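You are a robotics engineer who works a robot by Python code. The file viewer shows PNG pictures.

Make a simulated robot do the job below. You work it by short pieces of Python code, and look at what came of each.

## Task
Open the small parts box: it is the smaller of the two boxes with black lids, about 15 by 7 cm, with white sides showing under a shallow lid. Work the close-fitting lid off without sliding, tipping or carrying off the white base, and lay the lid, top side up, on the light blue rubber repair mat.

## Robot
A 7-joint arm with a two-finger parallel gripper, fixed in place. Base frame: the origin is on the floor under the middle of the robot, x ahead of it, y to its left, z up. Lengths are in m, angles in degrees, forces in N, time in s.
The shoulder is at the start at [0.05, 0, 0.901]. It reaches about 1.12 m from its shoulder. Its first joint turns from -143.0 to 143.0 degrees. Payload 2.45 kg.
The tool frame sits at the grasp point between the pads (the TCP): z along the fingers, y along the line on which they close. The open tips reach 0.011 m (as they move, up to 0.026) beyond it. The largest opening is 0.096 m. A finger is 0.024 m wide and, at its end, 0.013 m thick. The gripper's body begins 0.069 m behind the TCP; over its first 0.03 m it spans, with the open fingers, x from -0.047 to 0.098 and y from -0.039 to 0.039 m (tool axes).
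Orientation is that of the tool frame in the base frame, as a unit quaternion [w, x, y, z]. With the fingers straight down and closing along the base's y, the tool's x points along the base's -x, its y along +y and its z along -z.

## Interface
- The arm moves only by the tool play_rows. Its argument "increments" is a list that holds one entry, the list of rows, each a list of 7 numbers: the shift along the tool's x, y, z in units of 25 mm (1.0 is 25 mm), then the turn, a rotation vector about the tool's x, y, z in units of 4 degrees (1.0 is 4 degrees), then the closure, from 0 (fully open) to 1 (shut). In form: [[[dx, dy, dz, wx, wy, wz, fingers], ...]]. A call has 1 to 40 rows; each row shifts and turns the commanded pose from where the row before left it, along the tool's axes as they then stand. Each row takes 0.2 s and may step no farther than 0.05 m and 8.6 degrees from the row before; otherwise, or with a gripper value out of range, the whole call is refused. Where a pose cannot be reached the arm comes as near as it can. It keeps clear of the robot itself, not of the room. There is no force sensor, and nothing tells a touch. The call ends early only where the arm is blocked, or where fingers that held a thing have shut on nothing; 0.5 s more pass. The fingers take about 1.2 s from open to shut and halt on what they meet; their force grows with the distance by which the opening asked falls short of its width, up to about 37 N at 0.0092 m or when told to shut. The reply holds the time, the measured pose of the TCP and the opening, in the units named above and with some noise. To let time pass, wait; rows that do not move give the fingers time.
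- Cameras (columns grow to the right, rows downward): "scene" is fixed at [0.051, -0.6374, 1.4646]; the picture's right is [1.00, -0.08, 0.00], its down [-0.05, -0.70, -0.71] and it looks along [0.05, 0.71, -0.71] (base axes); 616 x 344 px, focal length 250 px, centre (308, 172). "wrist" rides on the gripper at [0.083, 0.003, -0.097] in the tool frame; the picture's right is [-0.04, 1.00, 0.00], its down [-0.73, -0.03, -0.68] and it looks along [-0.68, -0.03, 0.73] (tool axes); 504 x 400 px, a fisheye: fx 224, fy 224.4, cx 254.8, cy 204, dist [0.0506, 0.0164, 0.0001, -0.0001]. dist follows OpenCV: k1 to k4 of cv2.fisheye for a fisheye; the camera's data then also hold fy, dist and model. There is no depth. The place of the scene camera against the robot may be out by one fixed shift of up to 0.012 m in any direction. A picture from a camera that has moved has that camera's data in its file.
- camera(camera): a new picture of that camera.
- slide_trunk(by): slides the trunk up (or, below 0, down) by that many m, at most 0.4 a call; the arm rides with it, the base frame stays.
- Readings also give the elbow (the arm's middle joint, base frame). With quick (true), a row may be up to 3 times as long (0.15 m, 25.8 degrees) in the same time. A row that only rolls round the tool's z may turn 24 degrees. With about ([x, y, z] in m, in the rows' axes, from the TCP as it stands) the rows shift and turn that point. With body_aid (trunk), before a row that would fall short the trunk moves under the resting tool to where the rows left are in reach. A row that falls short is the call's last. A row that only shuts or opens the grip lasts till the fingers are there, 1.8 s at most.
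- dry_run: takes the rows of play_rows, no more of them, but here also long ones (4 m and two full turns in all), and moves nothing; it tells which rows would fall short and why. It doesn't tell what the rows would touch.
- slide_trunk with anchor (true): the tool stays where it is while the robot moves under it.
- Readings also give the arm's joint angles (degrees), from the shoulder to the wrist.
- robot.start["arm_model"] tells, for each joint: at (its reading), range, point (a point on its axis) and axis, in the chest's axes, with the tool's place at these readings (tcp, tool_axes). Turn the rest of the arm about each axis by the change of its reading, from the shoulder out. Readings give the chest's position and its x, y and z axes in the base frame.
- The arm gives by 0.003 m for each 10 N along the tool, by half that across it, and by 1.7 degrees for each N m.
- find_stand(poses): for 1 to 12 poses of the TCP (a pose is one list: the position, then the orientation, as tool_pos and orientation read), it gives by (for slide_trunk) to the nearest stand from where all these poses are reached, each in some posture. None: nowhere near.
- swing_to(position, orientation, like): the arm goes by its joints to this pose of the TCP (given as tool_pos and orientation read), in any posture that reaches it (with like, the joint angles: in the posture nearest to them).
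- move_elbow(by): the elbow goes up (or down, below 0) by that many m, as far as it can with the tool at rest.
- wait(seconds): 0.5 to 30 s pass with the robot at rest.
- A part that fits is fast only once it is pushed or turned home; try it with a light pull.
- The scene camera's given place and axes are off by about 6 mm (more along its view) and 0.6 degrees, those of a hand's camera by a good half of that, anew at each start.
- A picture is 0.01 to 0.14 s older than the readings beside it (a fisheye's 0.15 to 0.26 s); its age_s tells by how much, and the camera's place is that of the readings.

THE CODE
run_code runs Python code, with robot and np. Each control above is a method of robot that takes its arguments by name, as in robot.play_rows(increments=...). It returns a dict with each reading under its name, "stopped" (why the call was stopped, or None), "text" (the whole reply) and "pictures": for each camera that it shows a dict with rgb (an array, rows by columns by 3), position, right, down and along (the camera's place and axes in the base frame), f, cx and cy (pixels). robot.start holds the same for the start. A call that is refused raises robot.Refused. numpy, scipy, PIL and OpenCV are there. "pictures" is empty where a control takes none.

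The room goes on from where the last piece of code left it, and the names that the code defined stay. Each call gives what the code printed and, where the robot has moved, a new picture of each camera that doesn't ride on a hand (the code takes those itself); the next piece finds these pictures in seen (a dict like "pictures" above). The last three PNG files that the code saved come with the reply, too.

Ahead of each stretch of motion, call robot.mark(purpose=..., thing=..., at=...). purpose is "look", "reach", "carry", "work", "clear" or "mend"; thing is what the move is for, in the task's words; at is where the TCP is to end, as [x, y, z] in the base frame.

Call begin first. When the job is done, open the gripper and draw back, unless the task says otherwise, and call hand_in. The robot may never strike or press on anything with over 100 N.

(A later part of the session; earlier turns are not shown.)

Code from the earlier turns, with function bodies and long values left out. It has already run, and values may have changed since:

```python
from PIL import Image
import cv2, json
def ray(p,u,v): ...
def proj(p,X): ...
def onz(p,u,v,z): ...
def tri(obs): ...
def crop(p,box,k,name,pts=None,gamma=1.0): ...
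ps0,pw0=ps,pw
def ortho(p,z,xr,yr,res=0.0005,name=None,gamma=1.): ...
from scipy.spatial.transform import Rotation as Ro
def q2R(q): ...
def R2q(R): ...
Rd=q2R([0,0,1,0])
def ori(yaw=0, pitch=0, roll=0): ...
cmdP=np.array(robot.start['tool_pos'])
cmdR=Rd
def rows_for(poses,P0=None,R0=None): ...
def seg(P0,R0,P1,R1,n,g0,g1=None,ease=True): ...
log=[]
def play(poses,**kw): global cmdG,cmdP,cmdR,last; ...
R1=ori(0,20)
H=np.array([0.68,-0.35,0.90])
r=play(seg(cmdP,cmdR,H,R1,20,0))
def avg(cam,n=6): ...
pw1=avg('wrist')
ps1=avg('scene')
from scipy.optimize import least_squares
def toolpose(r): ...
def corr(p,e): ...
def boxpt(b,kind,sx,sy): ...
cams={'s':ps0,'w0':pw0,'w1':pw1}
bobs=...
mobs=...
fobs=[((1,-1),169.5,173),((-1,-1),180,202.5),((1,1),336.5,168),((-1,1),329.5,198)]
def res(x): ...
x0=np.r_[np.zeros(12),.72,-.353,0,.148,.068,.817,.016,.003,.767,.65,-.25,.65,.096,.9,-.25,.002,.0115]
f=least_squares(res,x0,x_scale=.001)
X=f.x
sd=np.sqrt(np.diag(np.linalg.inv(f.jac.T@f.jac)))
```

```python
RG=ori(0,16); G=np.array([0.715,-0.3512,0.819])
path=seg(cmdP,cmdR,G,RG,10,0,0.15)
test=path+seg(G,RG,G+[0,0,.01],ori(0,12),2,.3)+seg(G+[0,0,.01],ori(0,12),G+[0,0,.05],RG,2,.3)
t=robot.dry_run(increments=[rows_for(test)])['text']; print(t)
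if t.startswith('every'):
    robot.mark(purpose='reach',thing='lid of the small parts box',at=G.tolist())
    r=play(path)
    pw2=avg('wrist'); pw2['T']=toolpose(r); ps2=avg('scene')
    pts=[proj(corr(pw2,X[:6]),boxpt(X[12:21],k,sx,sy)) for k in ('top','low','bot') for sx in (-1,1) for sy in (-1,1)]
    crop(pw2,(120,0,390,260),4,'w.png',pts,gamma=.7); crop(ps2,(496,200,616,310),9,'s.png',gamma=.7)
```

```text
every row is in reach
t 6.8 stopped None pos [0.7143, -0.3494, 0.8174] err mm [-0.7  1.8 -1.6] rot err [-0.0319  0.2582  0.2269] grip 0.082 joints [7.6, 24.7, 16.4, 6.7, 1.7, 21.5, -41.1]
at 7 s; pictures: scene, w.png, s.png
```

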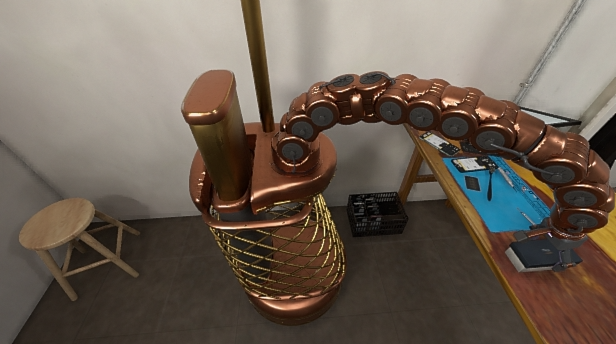

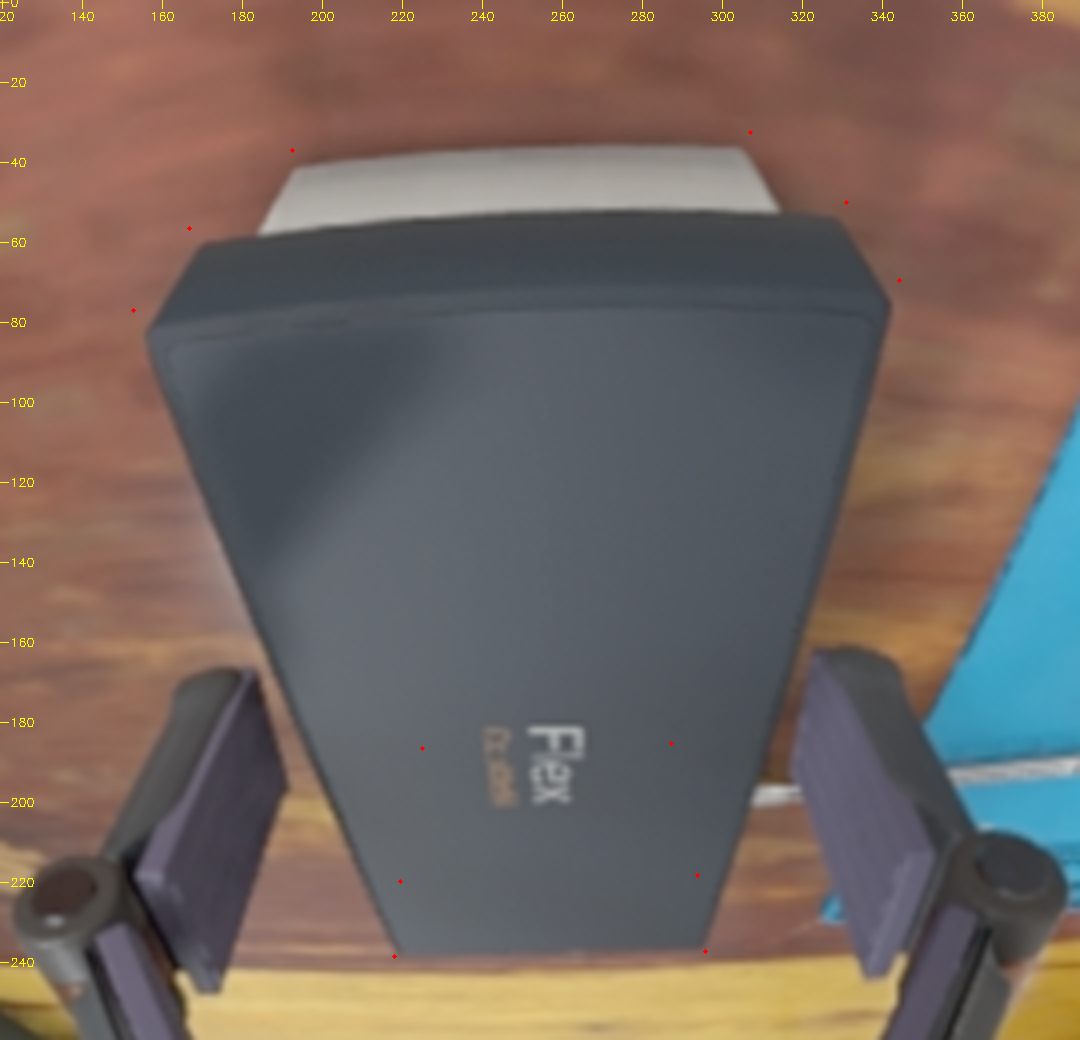

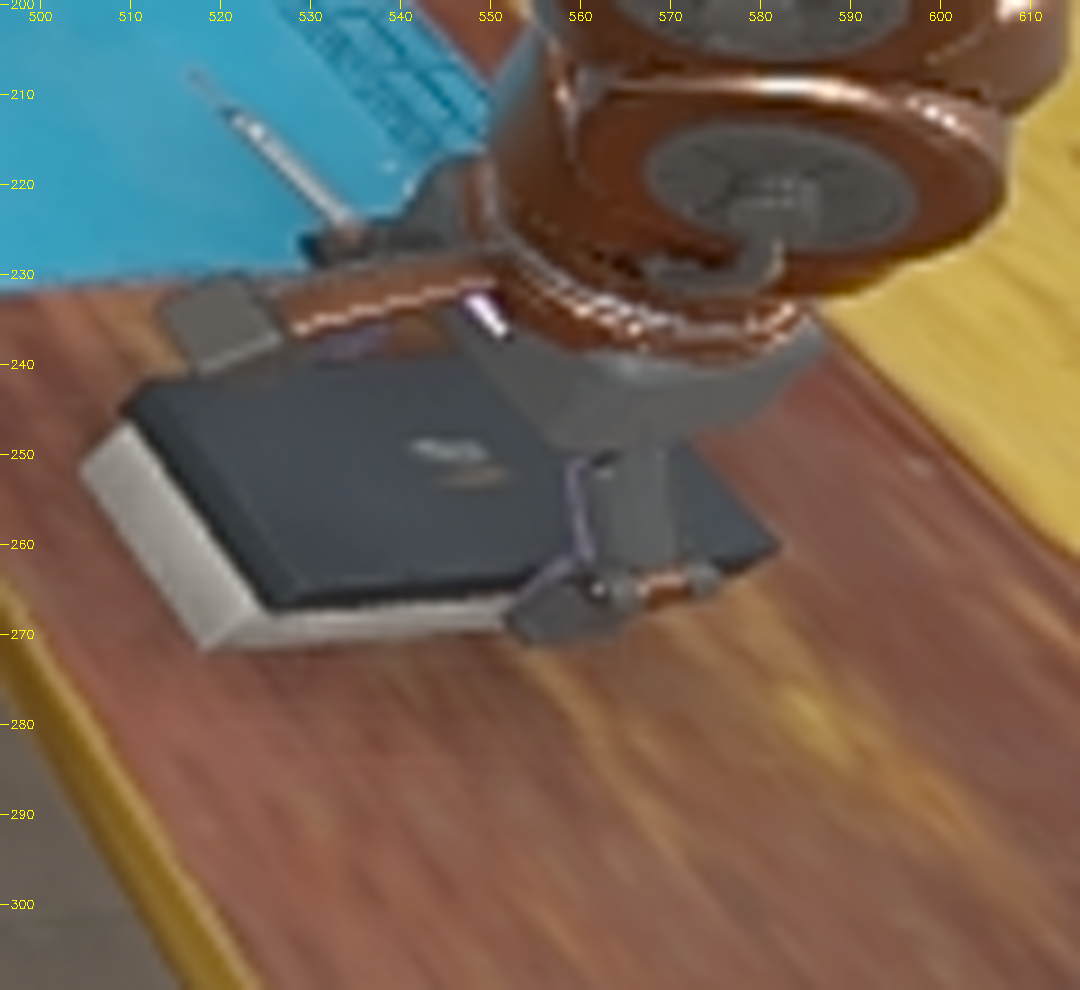

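```python
cams['w2']=pw2
def px(a,b): return 120+a/4-.5,b/4-.5
bobs2=bobs+[('w2','top',-1,1,*px(892,300)),('w2','top',-1,-1,*px(146,331)),('w2','top',1,-1,*px(399,956)),('w2','top',1,1,*px(705,950)),('w2','low',-1,1,*px(838,217)),('w2','low',-1,-1,*px(201,244)),('w2','bot',-1,1,*px(744,148)),('w2','bot',-1,-1,*px(294,168))]
fobs2=[((1,-1),*px(254,671)),((-1,-1),*px(290,787)),((1,1),*px(813,652)),((-1,1),*px(790,771))]
def res2(x):
    ew,es,b,m,hw,tz=x[:6],x[6:12],x[12:21],x[21:28],x[28],x[29]
    C={k:corr(p,es if k[0]=='s' else ew) for k,p in cams.items()}; o=[]
    P,R=pw1['T']
    for (sx,sy),u,v in fobs: o+=list((proj(C['w1'],P+R.apply([sx*hw,sy*.048,.011]))-[u,v])/1.2)
    P,R=pw2['T']
    for (sx,sy),u,v in fobs2: o+=list((proj(C['w2'],P+R.apply([sx*hw,sy*.041,tz]))-[u,v])/1.2)
    C['w0']=corr(C['w0'],x[30:36]);C['w1']=corr(C['w1'],x[36:42])
    for c,k,sx,sy,u,v in bobs2: o+=list((proj(C[c],boxpt(b,k,sx,sy))-[u,v])/.7)
    for c,i,u,v in mobs: o+=list((proj(C[c],[m[2*i],m[2*i+1],b[8]+m[6]])-[u,v])/.7)
    o+=list(ew[:3]/.0035)+list(ew[3:]/np.radians(.35))+list(es[:3]/.010)+list(es[3:]/np.radians(.6))+[(m[6]-.002)/.001,(hw-.0115)/.001]
    o+=list(x[30:42]/np.tile([.0004]*3+[.001]*3,2))
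    return np.array(o)
f=least_squares(res2,np.r_[X[:29],.016,np.zeros(12)],x_scale=.001); X2=f.x; sd=np.sqrt(np.diag(np.linalg.inv(f.jac.T@f.jac)))
print('ew',X2[:3],np.degrees(X2[3:6]),'es',X2[6:9],np.degrees(X2[9:12]));print('box',X2[12:21],'\nsd',sd[12:21]);print('mat',X2[21:]);print(np.round(f.fun,1))
print(pw2['position'],pw2['T'][1].inv().apply(pw2['position']-pw2['T'][0]),pw1['T'][1].inv().apply(pw1['position']-pw1['T'][0]),pw0['T'][1].inv().apply(pw0['position']-pw0['T'][0]))
print(robot.camera(camera='wrist')['text'])
```

```text
ew [ 0.0009 -0.0007  0.0036] [-0.5125  0.2725 -0.0115] es [-0.0033  0.0026  0.0052] [-0.0103 -0.4578  0.4924]
box [ 0.723  -0.3499  0.0011  0.1493  0.0689  0.8096  0.0196  0.0036  0.756 ] 
sd [0.0011 0.0003 0.0029 0.0011 0.0005 0.0009 0.0005 0.0002 0.0013]
mat [ 0.6499 -0.2522  0.6552  0.1005  0.902  -0.2535  0.0018  0.0115  0.0131
  0.0001  0.0001 -0.     -0.0001  0.0002 -0.0002 -0.0002  0.0005  0.0008
 -0.0008 -0.0001 -0.0002]
[-0.4  0.6 -1.1  0.  -2.3  0.4 -2.1  0.3  1.1 -0.7  0.5 -0.2  2.1 -0.3
  2.1  0.2  1.1 -0.6  1.1  0.3  0.3  0.4  0.1 -0.1 -0.6  0.  -0.1  0.1
 -0.2 -0.3 -0.5 -0.7 -0.7  0.6 -1.4  0.5 -0.6  0.8 -1.9  0.8  0.9 -0.3
  2.6  0.4  1.1  0.1 -0.2  0.6 -0.5 -1.3 -0.3 -1.3 -1.5  0.4  0.8  0.2
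  1.  -0.4 -0.7 -0.3 -0.3  0.7 -0.4  0.6 -0.   0.9  0.4  0.8 -0.1 -0.
 -0.4 -0.4 -0.1  0.1 -0.4 -0.2  0.4  0.1 -0.7 -0.2  0.9 -0.3  0.6 -0.9
  0.3 -0.7 -0.4  0.8  0.7 -0.2 -0.5  0.5  0.2  0.2  0.1 -0.2  0.2 -0.6
  0.3 -0.2  1.  -1.5  0.8 -0.  -0.3  0.3  0.5 -0.  -0.8  0.8 -0.2  0.
  0.2  0.2 -0.  -0.1  0.2 -0.2 -0.6  1.2  1.9 -0.8 -0.1 -0.2]
[ 0.6083 -0.348   0.8884] [ 0.0828  0.0018 -0.0971] [ 0.0847  0.0037 -0.096 ] [ 0.0844  0.0056 -0.0969]
taken
at 7 s; pictures: none, as the robot has not moved
```

```python
def camM(p): return Ro.from_matrix(np.stack([p['right'],p['down'],p['along']],1))
for p in (pw0,pw1,pw2): print((p['T'][1].inv()*camM(p)).as_matrix().T.ravel())
Mm=Ro.concatenate([p['T'][1].inv()*camM(p) for p in (pw0,pw1,pw2)]).mean(); mp=np.array([.083,.003,-.097])
def T_from_cam(p):
    R=camM(p)*Mm.inv(); return p['position']-R.apply(mp),R
for p in (pw0,pw1,pw2):
    p['Tr']=p['T']; p['T']=T_from_cam(p); print(p['T'][0],p['Tr'][0],(p['T'][1]*Rd.inv()).as_rotvec(degrees=True))
print([robot.camera(camera='wrist')['pictures']['wrist']['position'] for _ in range(3)])
f=least_squares(res2,X2,x_scale=.001); X2=f.x; sd=np.sqrt(np.diag(np.linalg.inv(f.jac.T@f.jac)))
print('ew',X2[:3],np.degrees(X2[3:6]),'es',X2[6:9],np.degrees(X2[9:12]));print('box',X2[12:21],'\nsd',sd[12:21]);print('mat',X2[21:]);print(np.round(f.fun,1))
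```

```text
[-0.0399  0.9992  0.0013 -0.7334 -0.0284 -0.6792 -0.6786 -0.0281  0.734 ]
[-0.038   0.9993 -0.0002 -0.7346 -0.0281 -0.6779 -0.6774 -0.0256  0.7352]
[-0.0392  0.9992  0.0023 -0.7329 -0.0272 -0.6798 -0.6792 -0.0283  0.7334]
[0.4522 0.1064 1.0376] [0.4536 0.1039 1.0376] [-0.0111  0.0979 -0.0504]
[ 0.6796 -0.3491  0.8995] [ 0.6809 -0.3501  0.9012] [ -0.046  -19.8423  -0.0428]
[ 0.7146 -0.3507  0.8177] [ 0.7143 -0.3494  0.8174] [ -0.0673 -15.806    0.2117]
[array([ 0.6083, -0.348 ,  0.8884]), array([ 0.6083, -0.348 ,  0.8884]), array([ 0.6083, -0.348 ,  0.8884])]
ew [ 0.0006 -0.0026  0.0045] [-0.4947  0.3093 -0.0561] es [-0.0033  0.0037  0.0056] [-0.043  -0.518   0.4907]
box [ 0.7227 -0.3501  0.0021  0.1493  0.0689  0.8074  0.0196  0.0036  0.7537] 
sd [0.0011 0.0003 0.0029 0.0011 0.0005 0.0009 0.0005 0.0002 0.0013]
mat [ 0.6496 -0.2525  0.6545  0.1005  0.9016 -0.2536  0.0018  0.0116  0.0166
  0.0001  0.0001 -0.     -0.0001  0.0002 -0.0002 -0.0002  0.0004  0.0007
 -0.0007 -0.0001 -0.0002]
[ 0.4  0.  -0.3 -0.2 -0.  -0.  -0.1  0.1  0.4 -0.3 -0.3 -0.1 -0.2  0.1
  0.   0.4  1.1 -0.6  1.1  0.3  0.3  0.4  0.1 -0.1 -0.6  0.  -0.1  0.1
 -0.3 -0.3 -0.5 -0.7 -0.7  0.6 -1.4  0.5 -0.6  0.9 -1.9  0.8  0.9 -0.3
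  2.6  0.4  1.1  0.1 -0.2  0.6 -0.5 -1.3 -0.2 -1.3 -1.4  0.4  0.7  0.2
  1.  -0.4 -0.6 -0.3 -0.2  0.6 -0.4  0.6  0.   0.9  0.4  0.7 -0.1 -0.
 -0.4 -0.4 -0.1  0.1 -0.4 -0.2  0.4  0.1 -0.7 -0.2  0.9 -0.2  0.7 -0.9
  0.4 -0.7 -0.4  0.8  0.7 -0.2 -0.5  0.5  0.2  0.2  0.1 -0.2  0.2 -0.6
  0.2 -0.8  1.3 -1.4  0.9 -0.2 -0.3  0.4  0.6 -0.1 -0.9  0.8 -0.2  0.1
  0.1  0.2 -0.  -0.1  0.2 -0.2 -0.6  1.1  1.8 -0.7 -0.1 -0.2]
at 7 s; pictures: none, as the robot has not moved
```

```python
def g_of(wd): return 1-wd/0.096
G2=cmdP+np.array([0.0015,0.0006,-0.0022])
robot.mark(purpose='reach',thing='lid of the small parts box',at=G2.tolist())
a=seg(cmdP,cmdR,G2,RG,2,0,ease=False)
r=play([(a[0][0],RG,g_of(.078)),(G2,RG,g_of(.074)),(G2,RG,g_of(.070)),(G2,RG,g_of(.0658))])
def look(gam=.7):
    w_=avg('wrist',4); w_['T']=T_from_cam(w_); s_=avg('scene',6)
    print('Tcam',w_['T'][0],(w_['T'][1]*Rd.inv()).as_rotvec(degrees=True))
    crop(w_,(120,0,390,260),4,'w.png',gamma=gam); crop(s_,(496,200,616,310),9,'s.png',gamma=gam)
    return w_,s_
pw3,ps3=look()
```

```text
t 8.0 stopped None pos [0.715, -0.3504, 0.8159] err mm [-1.5  0.2 -0.9] rot err [-0.1295  0.0154  0.0976] grip 0.0699 joints [7.6, 24.8, 16.3, 6.7, 2.0, 21.4, -41.1]
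Tcam [ 0.7155 -0.35    0.816 ] [ -0.121  -16.0181   0.1431]
at 8 s; pictures: scene, w.png, s.png
```

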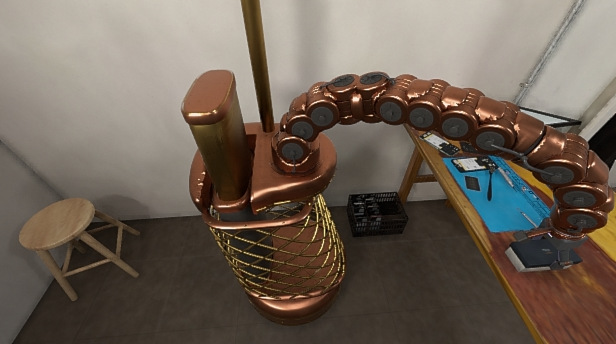

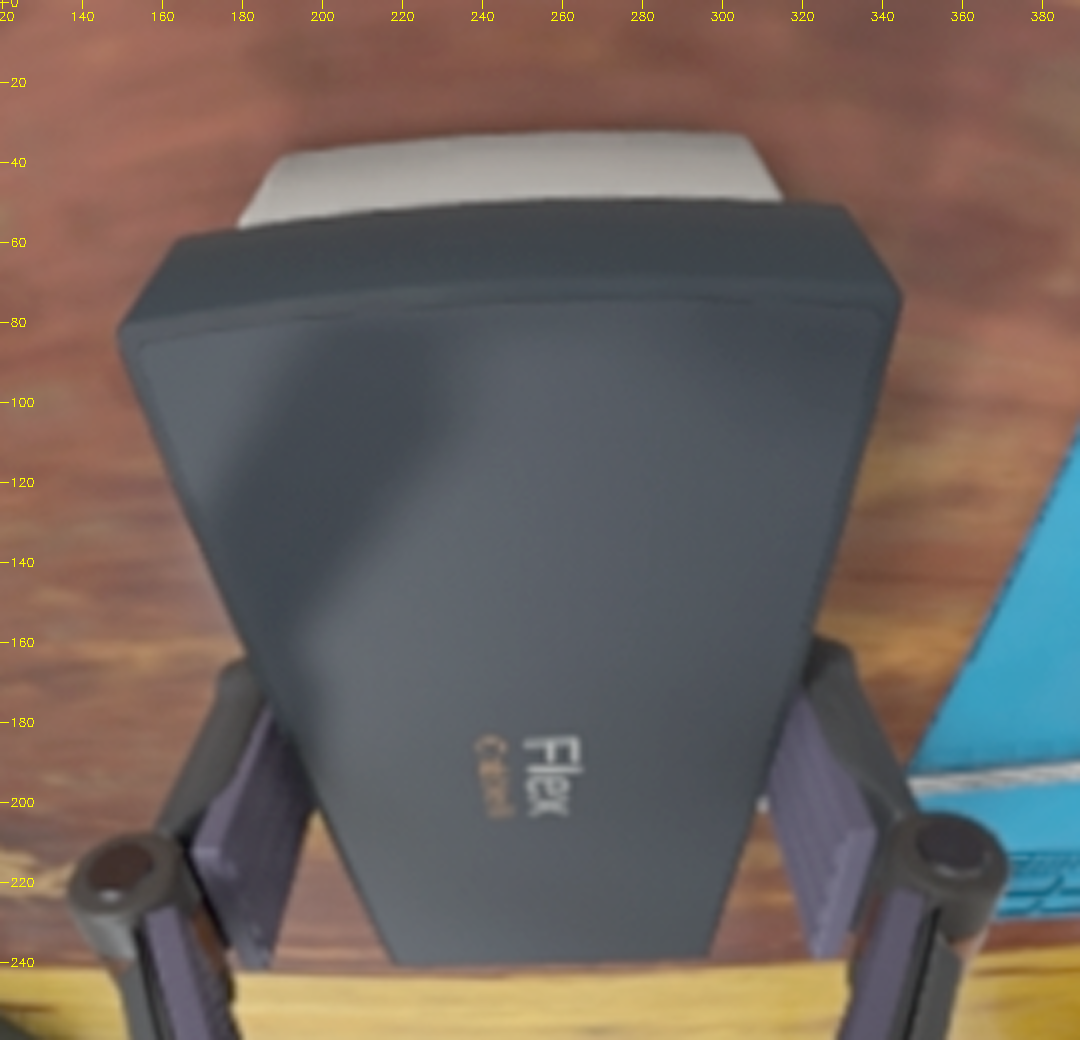

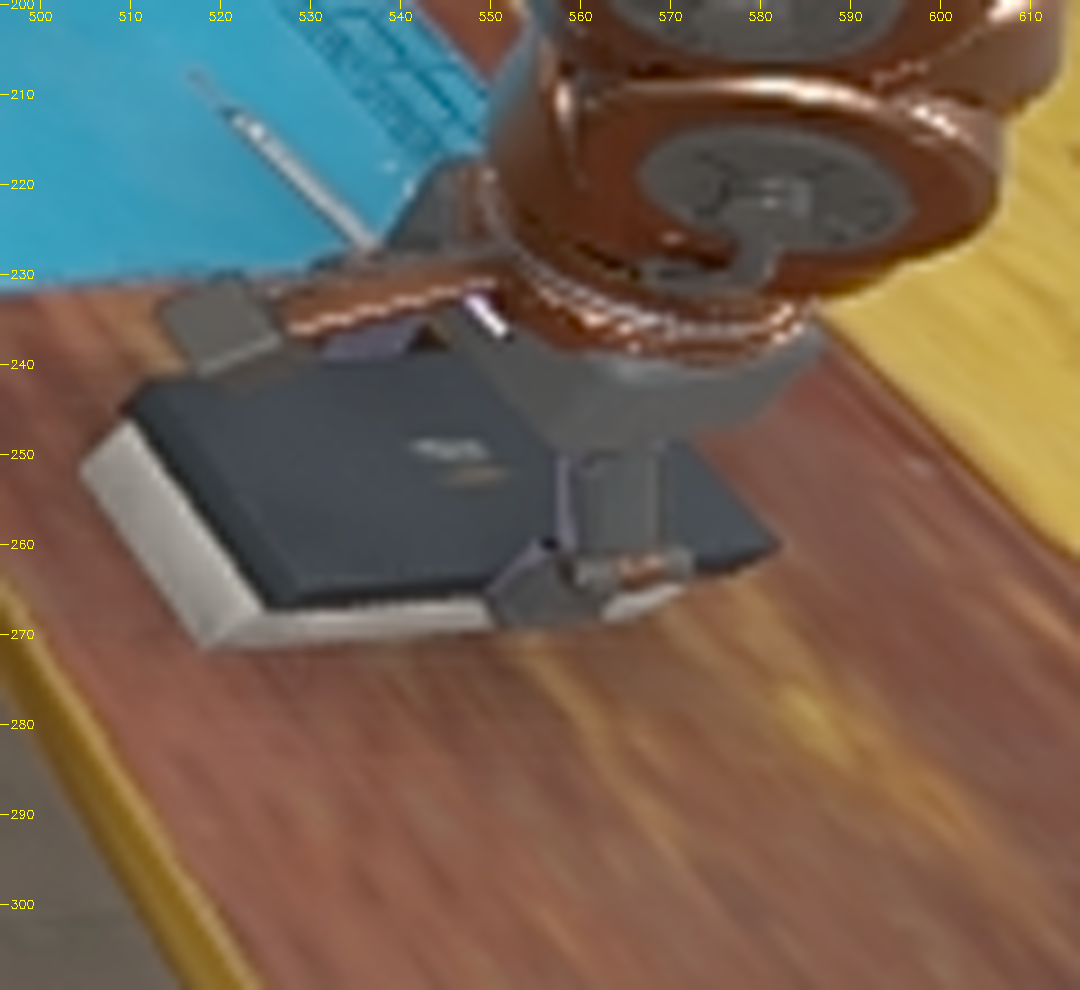

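```python
GP=cmdP.copy(); gg=cmdG
robot.mark(purpose='work',thing='lid of the small parts box',at=(GP+[0,0,.004]).tolist())
r=play(seg(cmdP,cmdR,GP+[0,0,.004],RG,6,gg,ease=False))
pw4,ps4=look()
def cmp(a,b,box,k,name):
    x0,y0,x1,y1=box
    A=[cv2.resize((255*(p['rgbf'][y0:y1,x0:x1]/255)**.7).astype(np.uint8),None,fx=k,fy=k,interpolation=cv2.INTER_CUBIC) for p in (a,b)]
    d=np.clip(128+2*(b['rgbf']-a['rgbf'])[y0:y1,x0:x1],0,255).astype(np.uint8)
    Image.fromarray(np.vstack(A+[cv2.resize(d,None,fx=k,fy=k,interpolation=cv2.INTER_CUBIC)])).save(name)
cmp(pw3,pw4,(140,15,360,95),4,'w.png'); cmp(ps3,ps4,(496,232,596,280),8,'s.png')
```

```text
t 9.5 stopped None pos [0.7176, -0.3498, 0.8199] err mm [ 1.1  0.8 -0.9] rot err [-0.243   0.0154  0.0816] grip 0.0699 joints [7.6, 24.7, 16.3, 6.6, 1.9, 21.5, -40.9]
Tcam [ 0.7155 -0.3496  0.8184] [  0.0171 -15.939    0.2397]
at 9 s; pictures: scene, w.png, s.png
```

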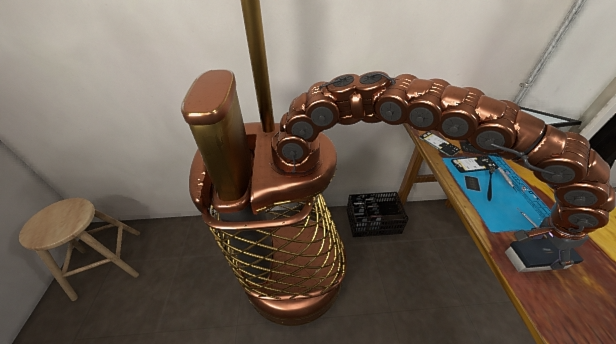

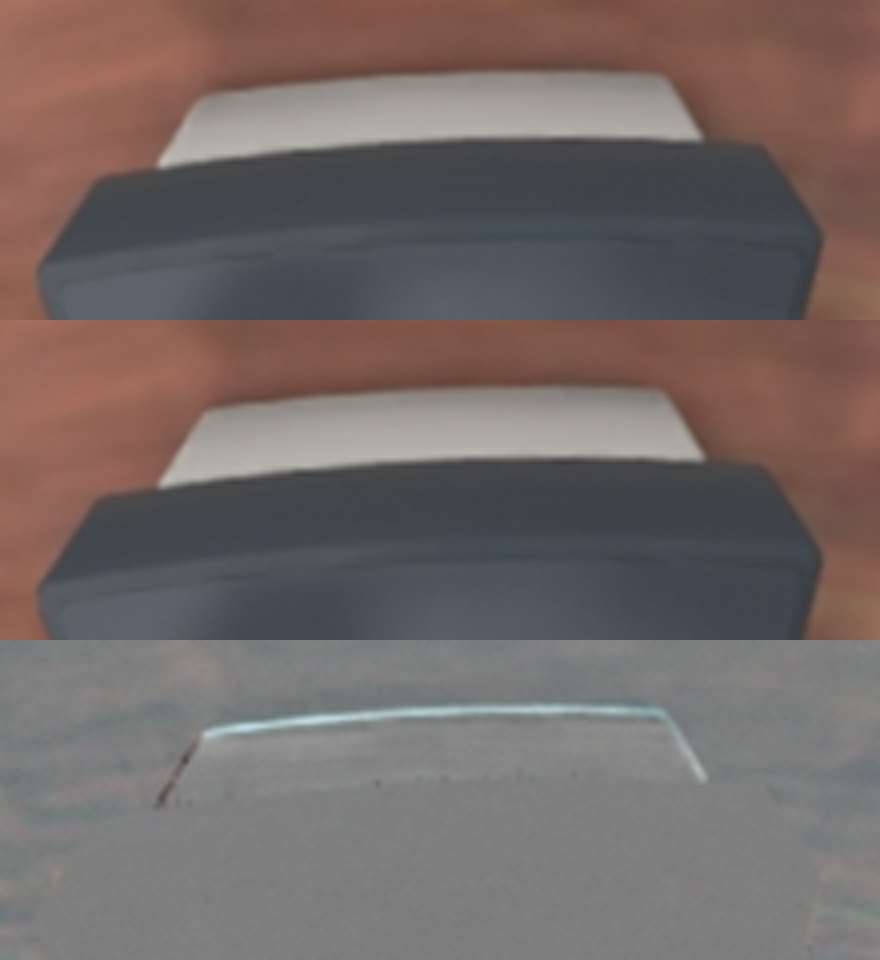

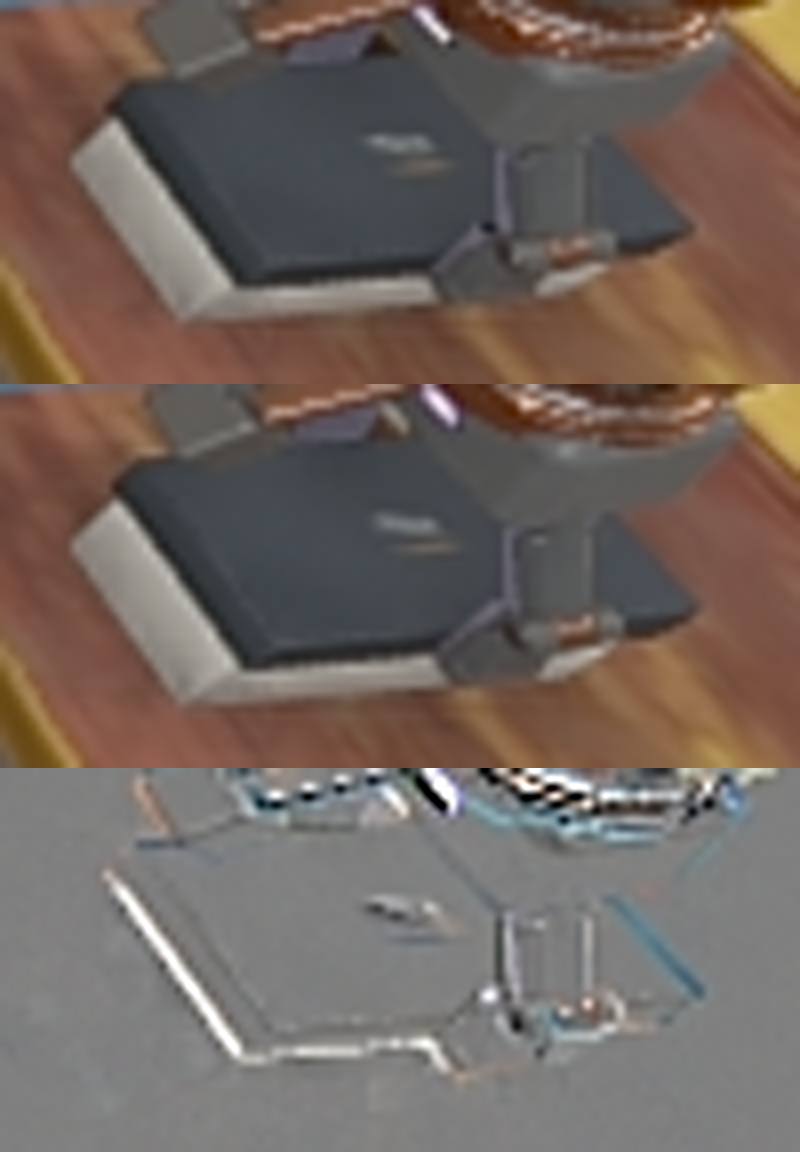

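```python
T=GP+[0,-0.0002,.012]
robot.mark(purpose='work',thing='lid of the small parts box',at=T.tolist())
r=play(seg(cmdP,cmdR,T,RG,10,gg,ease=False))
pw5,ps5=look()
cmp(pw3,pw5,(140,15,360,95),4,'w.png'); cmp(ps3,ps5,(496,232,596,280),8,'s.png')
```

```text
t 11.6 stopped None pos [0.7162, -0.3488, 0.8298] err mm [-0.3  2.   1. ] rot err [-0.243   0.0154  0.0816] grip 0.0699 joints [7.6, 24.4, 16.3, 6.6, 1.4, 21.8, -40.7]
Tcam [ 0.7153 -0.3491  0.8285] [  0.0191 -16.0352   0.1701]
at 12 s; pictures: scene, w.png, s.png
```

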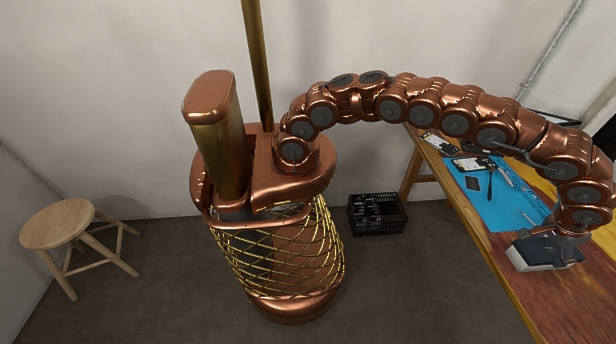

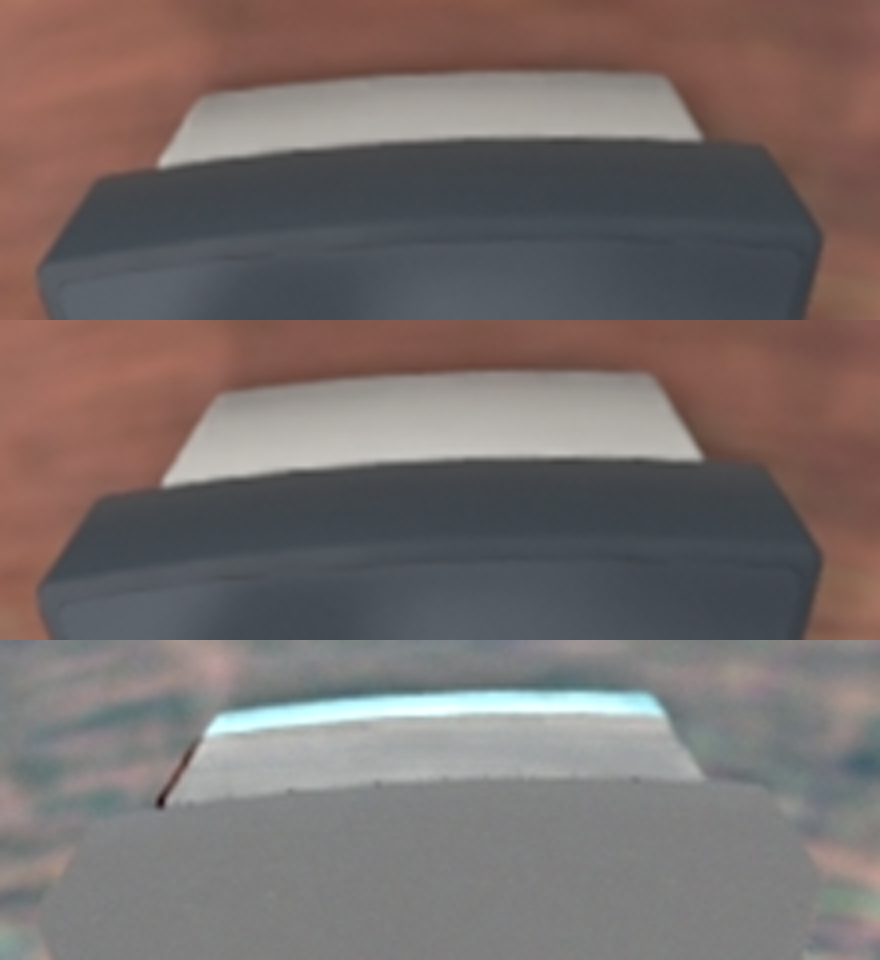

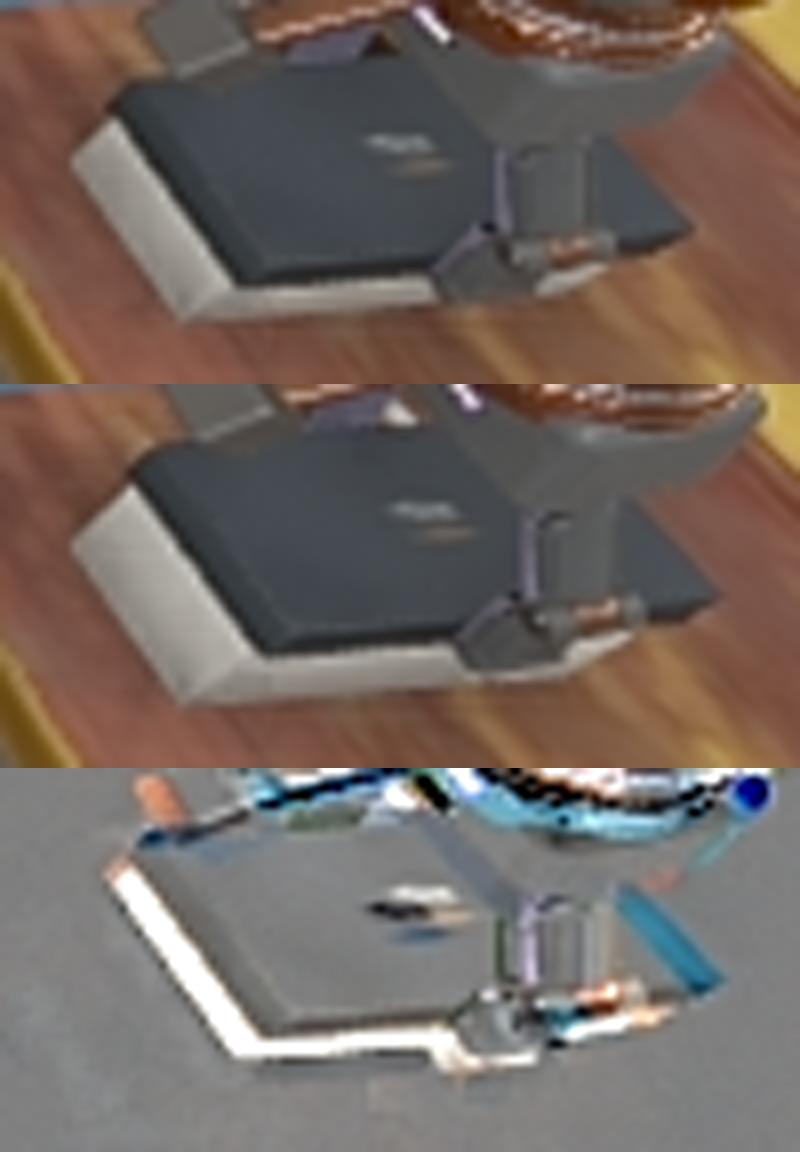

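```python
T1=GP+[0,-0.0008,.022]; T2=GP+[0,-0.0008,.040]
robot.mark(purpose='work',thing='lid of the small parts box',at=T2.tolist())
r=play(seg(cmdP,cmdR,T1,RG,11,gg,ease=False)+seg(T1,RG,T2,RG,5,gg))
pw6,ps6=look()
cmp(ps3,ps6,(496,225,606,280),7,'s.png')
zm=X2[20]+X2[27]
A=ortho(corr(pw1,X2[:6]),zm,(.62,.92),(-.32,-.02),res=.0005); B=ortho(corr(ps0,X2[6:12]),zm,(.62,.92),(-.32,-.02),res=.0005)
Image.fromarray(np.hstack([A,B])).save('o.png')
```

```text
t 15.2 stopped None pos [0.7165, -0.3519, 0.857] err mm [ 0.  -0.5  0.2] rot err [-0.243   0.0154  0.0816] grip 0.0699 joints [7.8, 23.8, 16.0, 6.2, 0.2, 22.9, -39.8]
Tcam [ 0.7158 -0.3504  0.8569] [ -0.1052 -15.9213   0.1959]
at 15 s; pictures: scene, w.png, s.png, o.png
```

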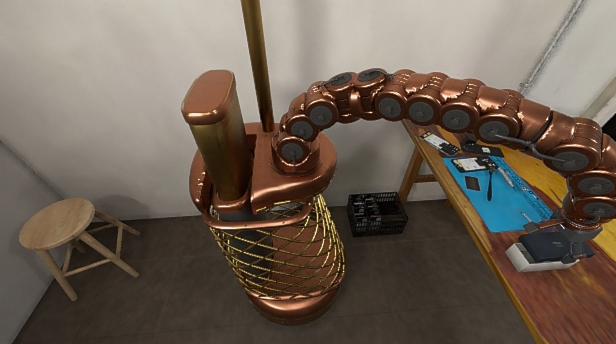

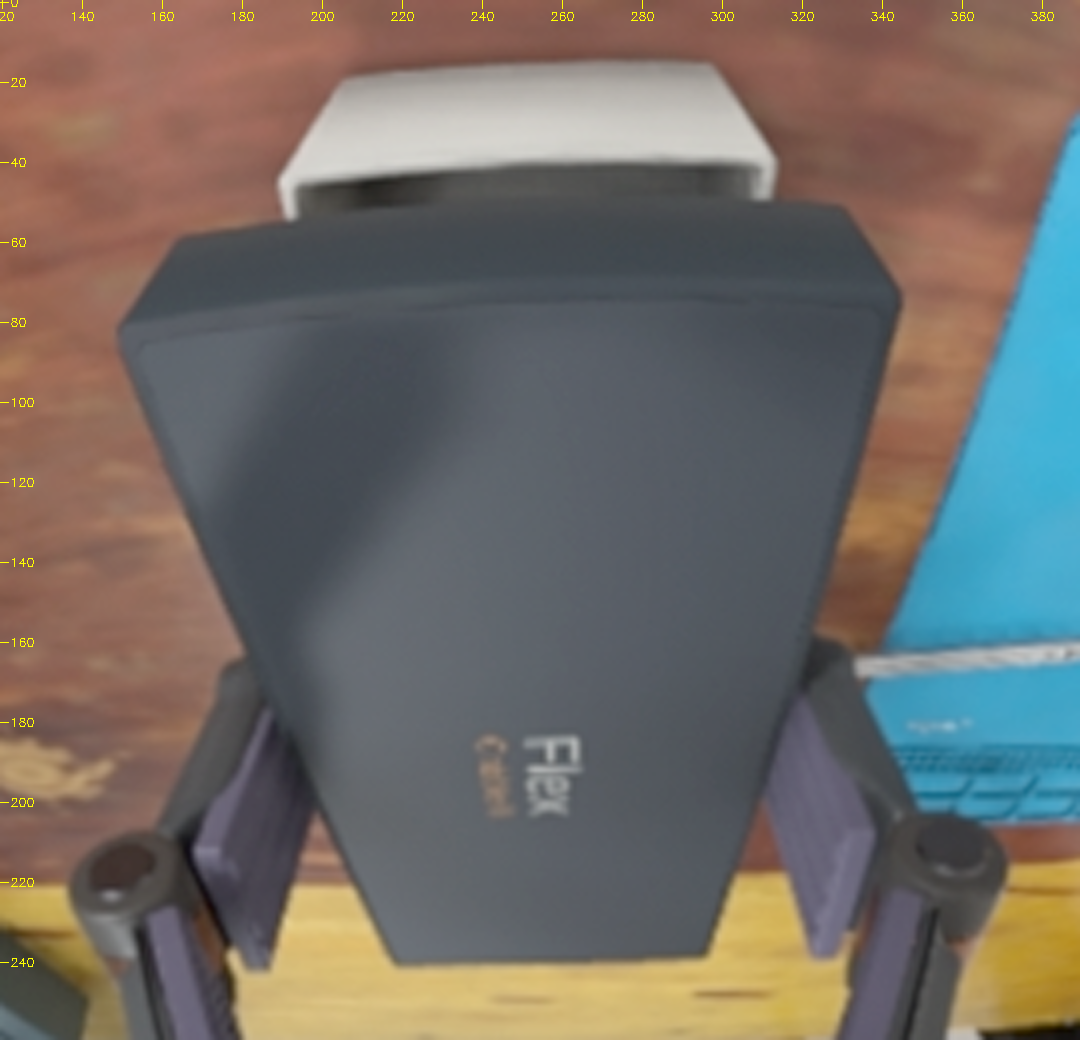

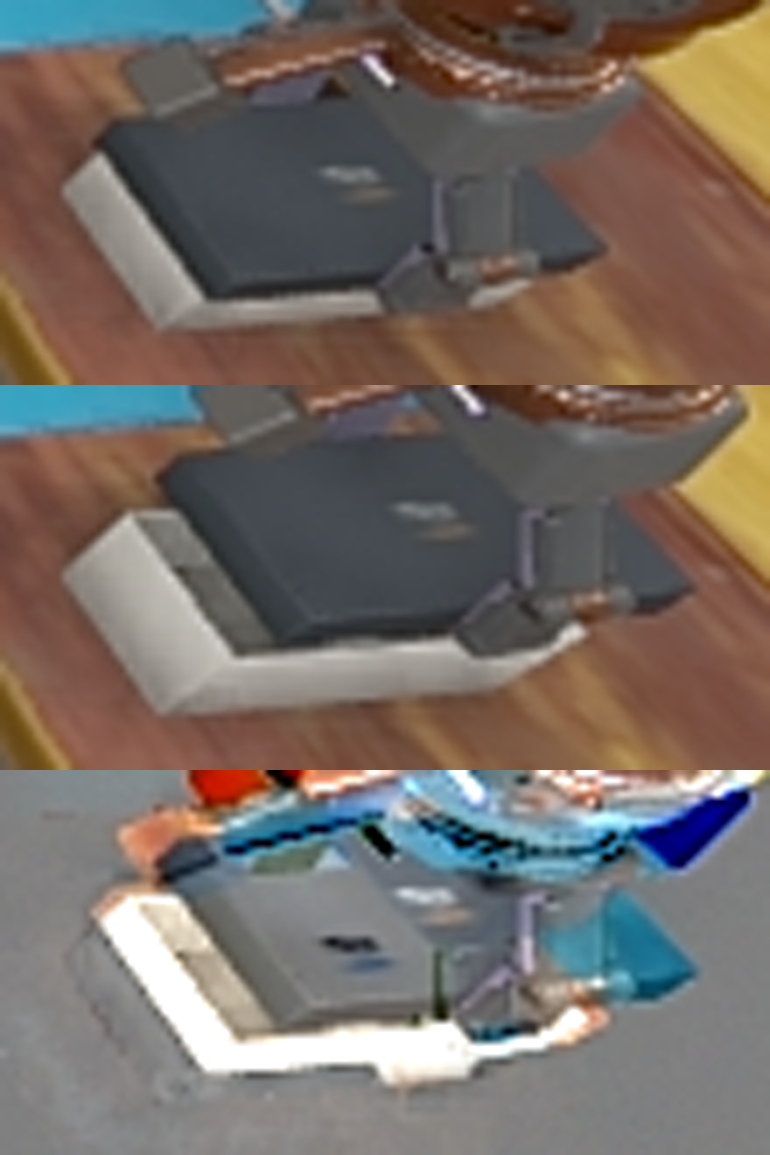

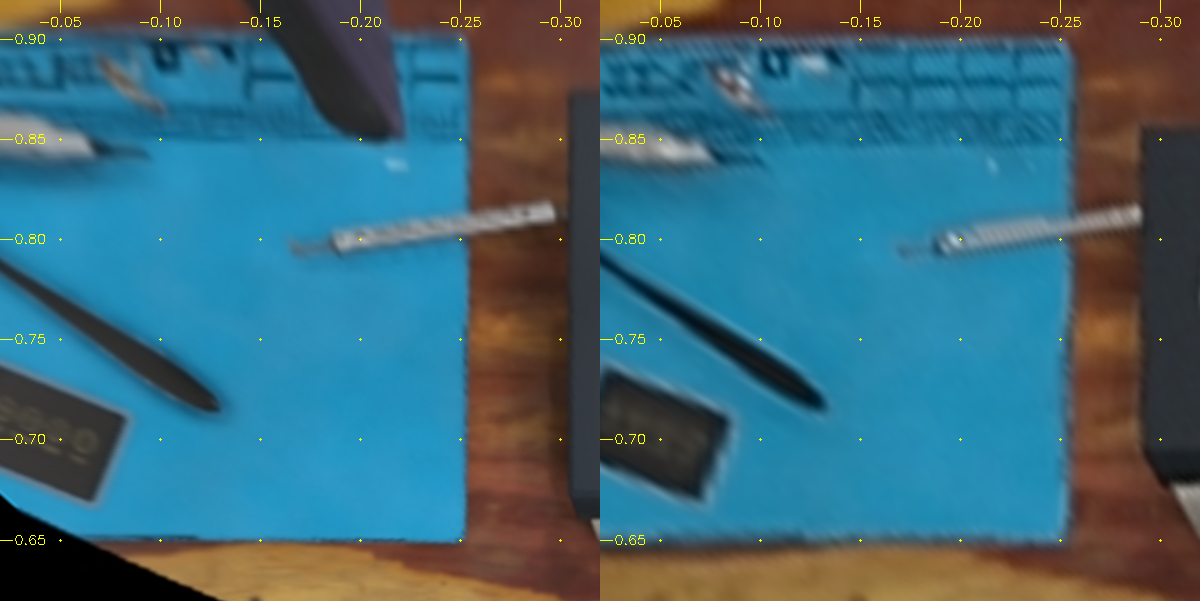

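```python
crop(pw1,(340,70,504,190),7,'a.png',gamma=.9); crop(ps0 if False else ps1,(455,160,555,245),11,'b.png',gamma=.9); crop(pw6,(340,70,504,210),7,'c.png',gamma=.9)
```

```text
at 15 s; pictures: a.png, b.png, c.png
```

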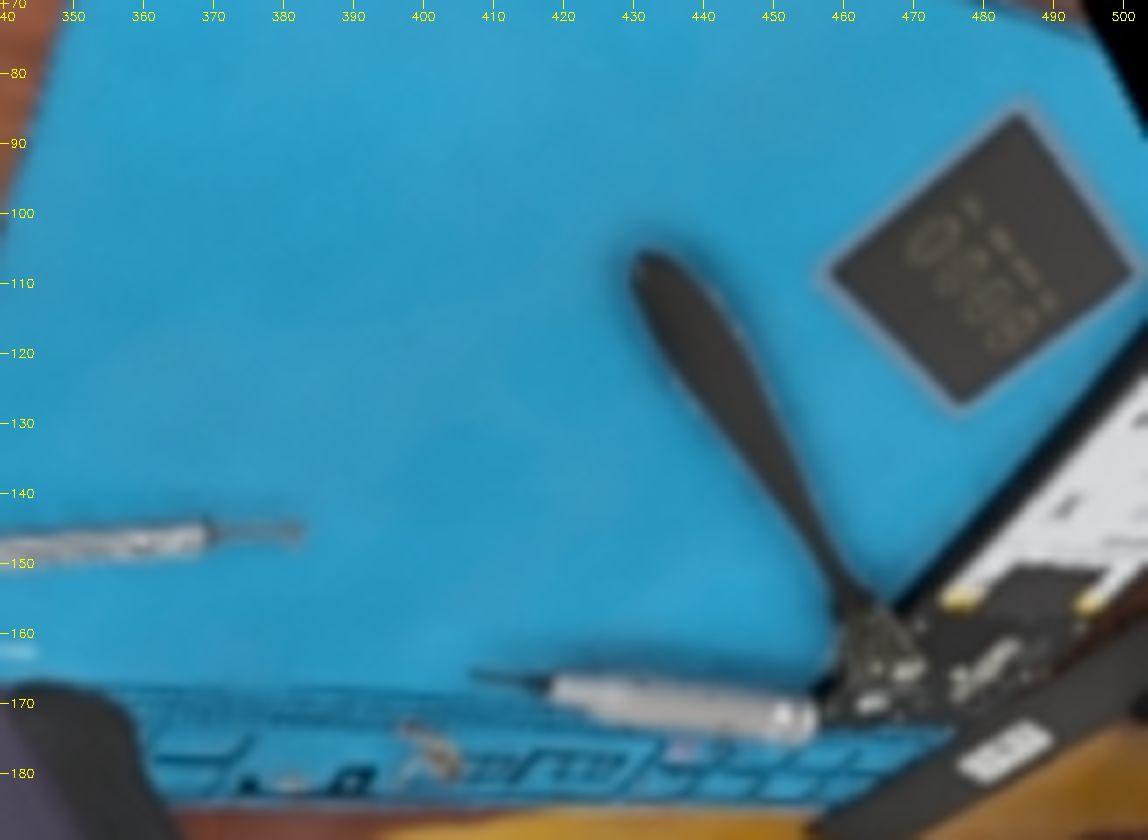

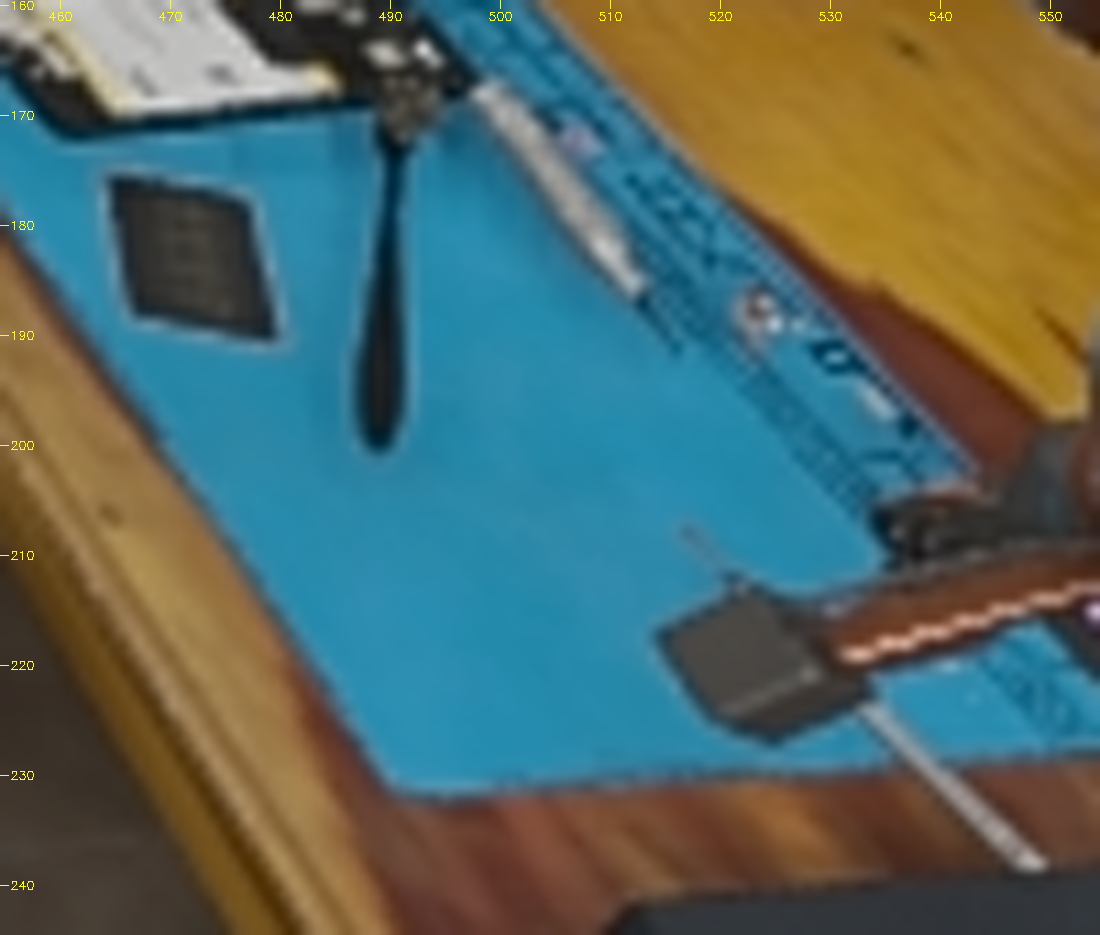

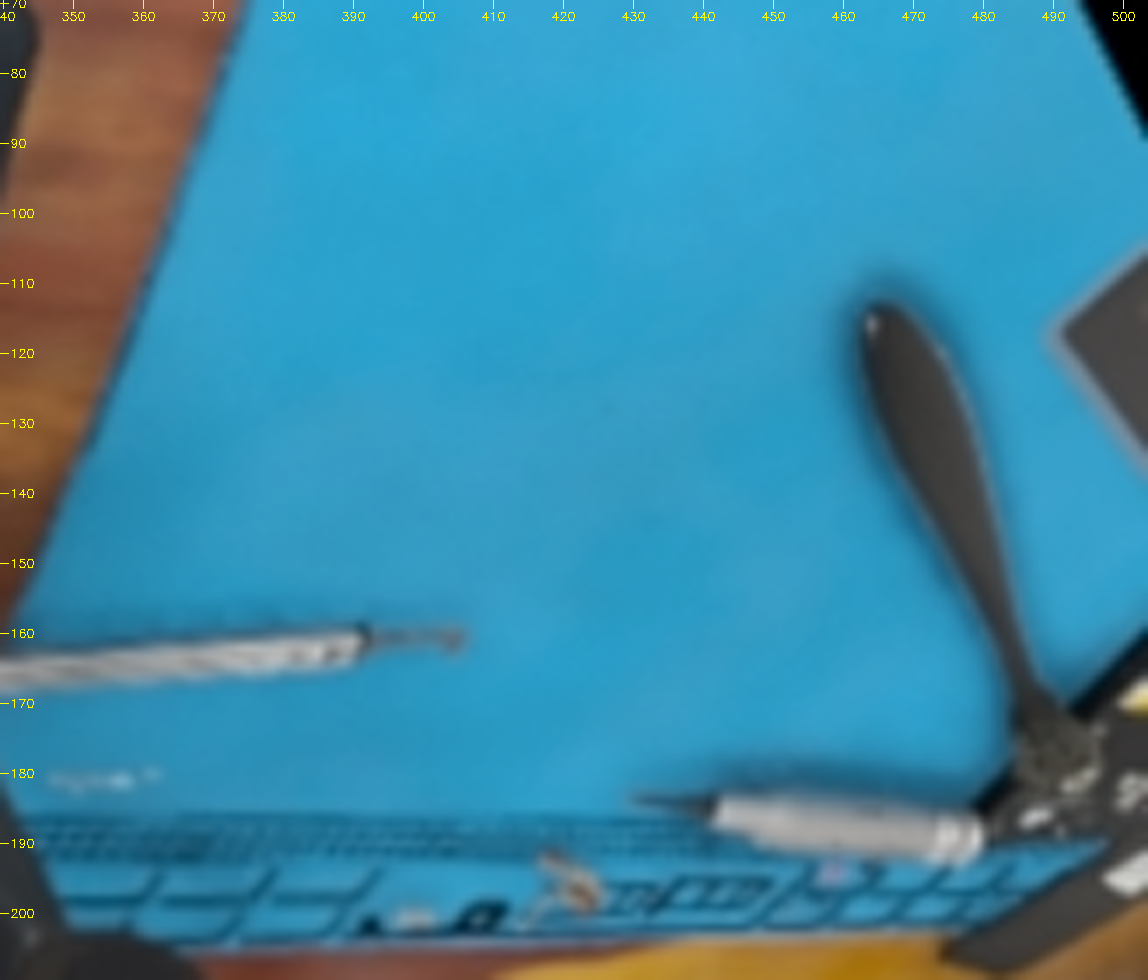

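```python
c1=corr(pw1,X2[:6]); c6=corr(pw6,X2[:6]); cs=corr(ps0,X2[6:12])
for n,a,b,c in [('sd tip',(382.5,145.5),(406,160.5),(516.7,207.5)),('sd neck',(369.5,145.7),(392,161.3),(521,212)),('brush end',(431.3,106),(464.5,113.5),(489,200.7)),('brush neck',(460,153),(485.8,168),(490.3,174)),('sd2 tip',(406.5,166),(429.5,183.5),(516.7,191.8)),('plate',(456,108.5),(489,117.3),(480.7,191.3))]:
    print(n,tri([(c1,*a),(c6,*b),(cs,*c)]))
```

```text
sd tip (array([ 0.7814, -0.1771,  0.768 ]), [0.00019562758049188842, 0.00028501577664889906, 0.0004798407543144476])
sd neck (array([ 0.7829, -0.1964,  0.7685]), [0.00041950103538518726, 0.0005639891343679715, 0.0005942432859695916])
brush end (array([ 0.7081, -0.1396,  0.7658]), [0.00011028048256916228, 0.000402110076057652, 0.0004830308769374715])
brush neck (array([ 0.7903, -0.0145,  0.7639]), [0.0001845428904847142, 0.0004559680306409883, 0.00031714079209561565])
sd2 tip (array([ 0.8207, -0.115 ,  0.7725]), [7.315261806656048e-05, 0.0002883780136955537, 0.0003135041491142635])
plate (array([ 0.709 , -0.0919,  0.7605]), [0.00015357024877508, 0.0007946904884256234, 0.0007037404314552529])
at 15 s; pictures: none, as the robot has not moved
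```

```python
crop(pw1,(345,25,505,95),7,'a.png',gamma=.9); crop(pw0,(160,170,270,260),10,'b.png',gamma=.9); crop(pw6,(360,15,500,85),8,'c.png',gamma=.9)
```

```text
at 15 s; pictures: a.png, b.png, c.png
```

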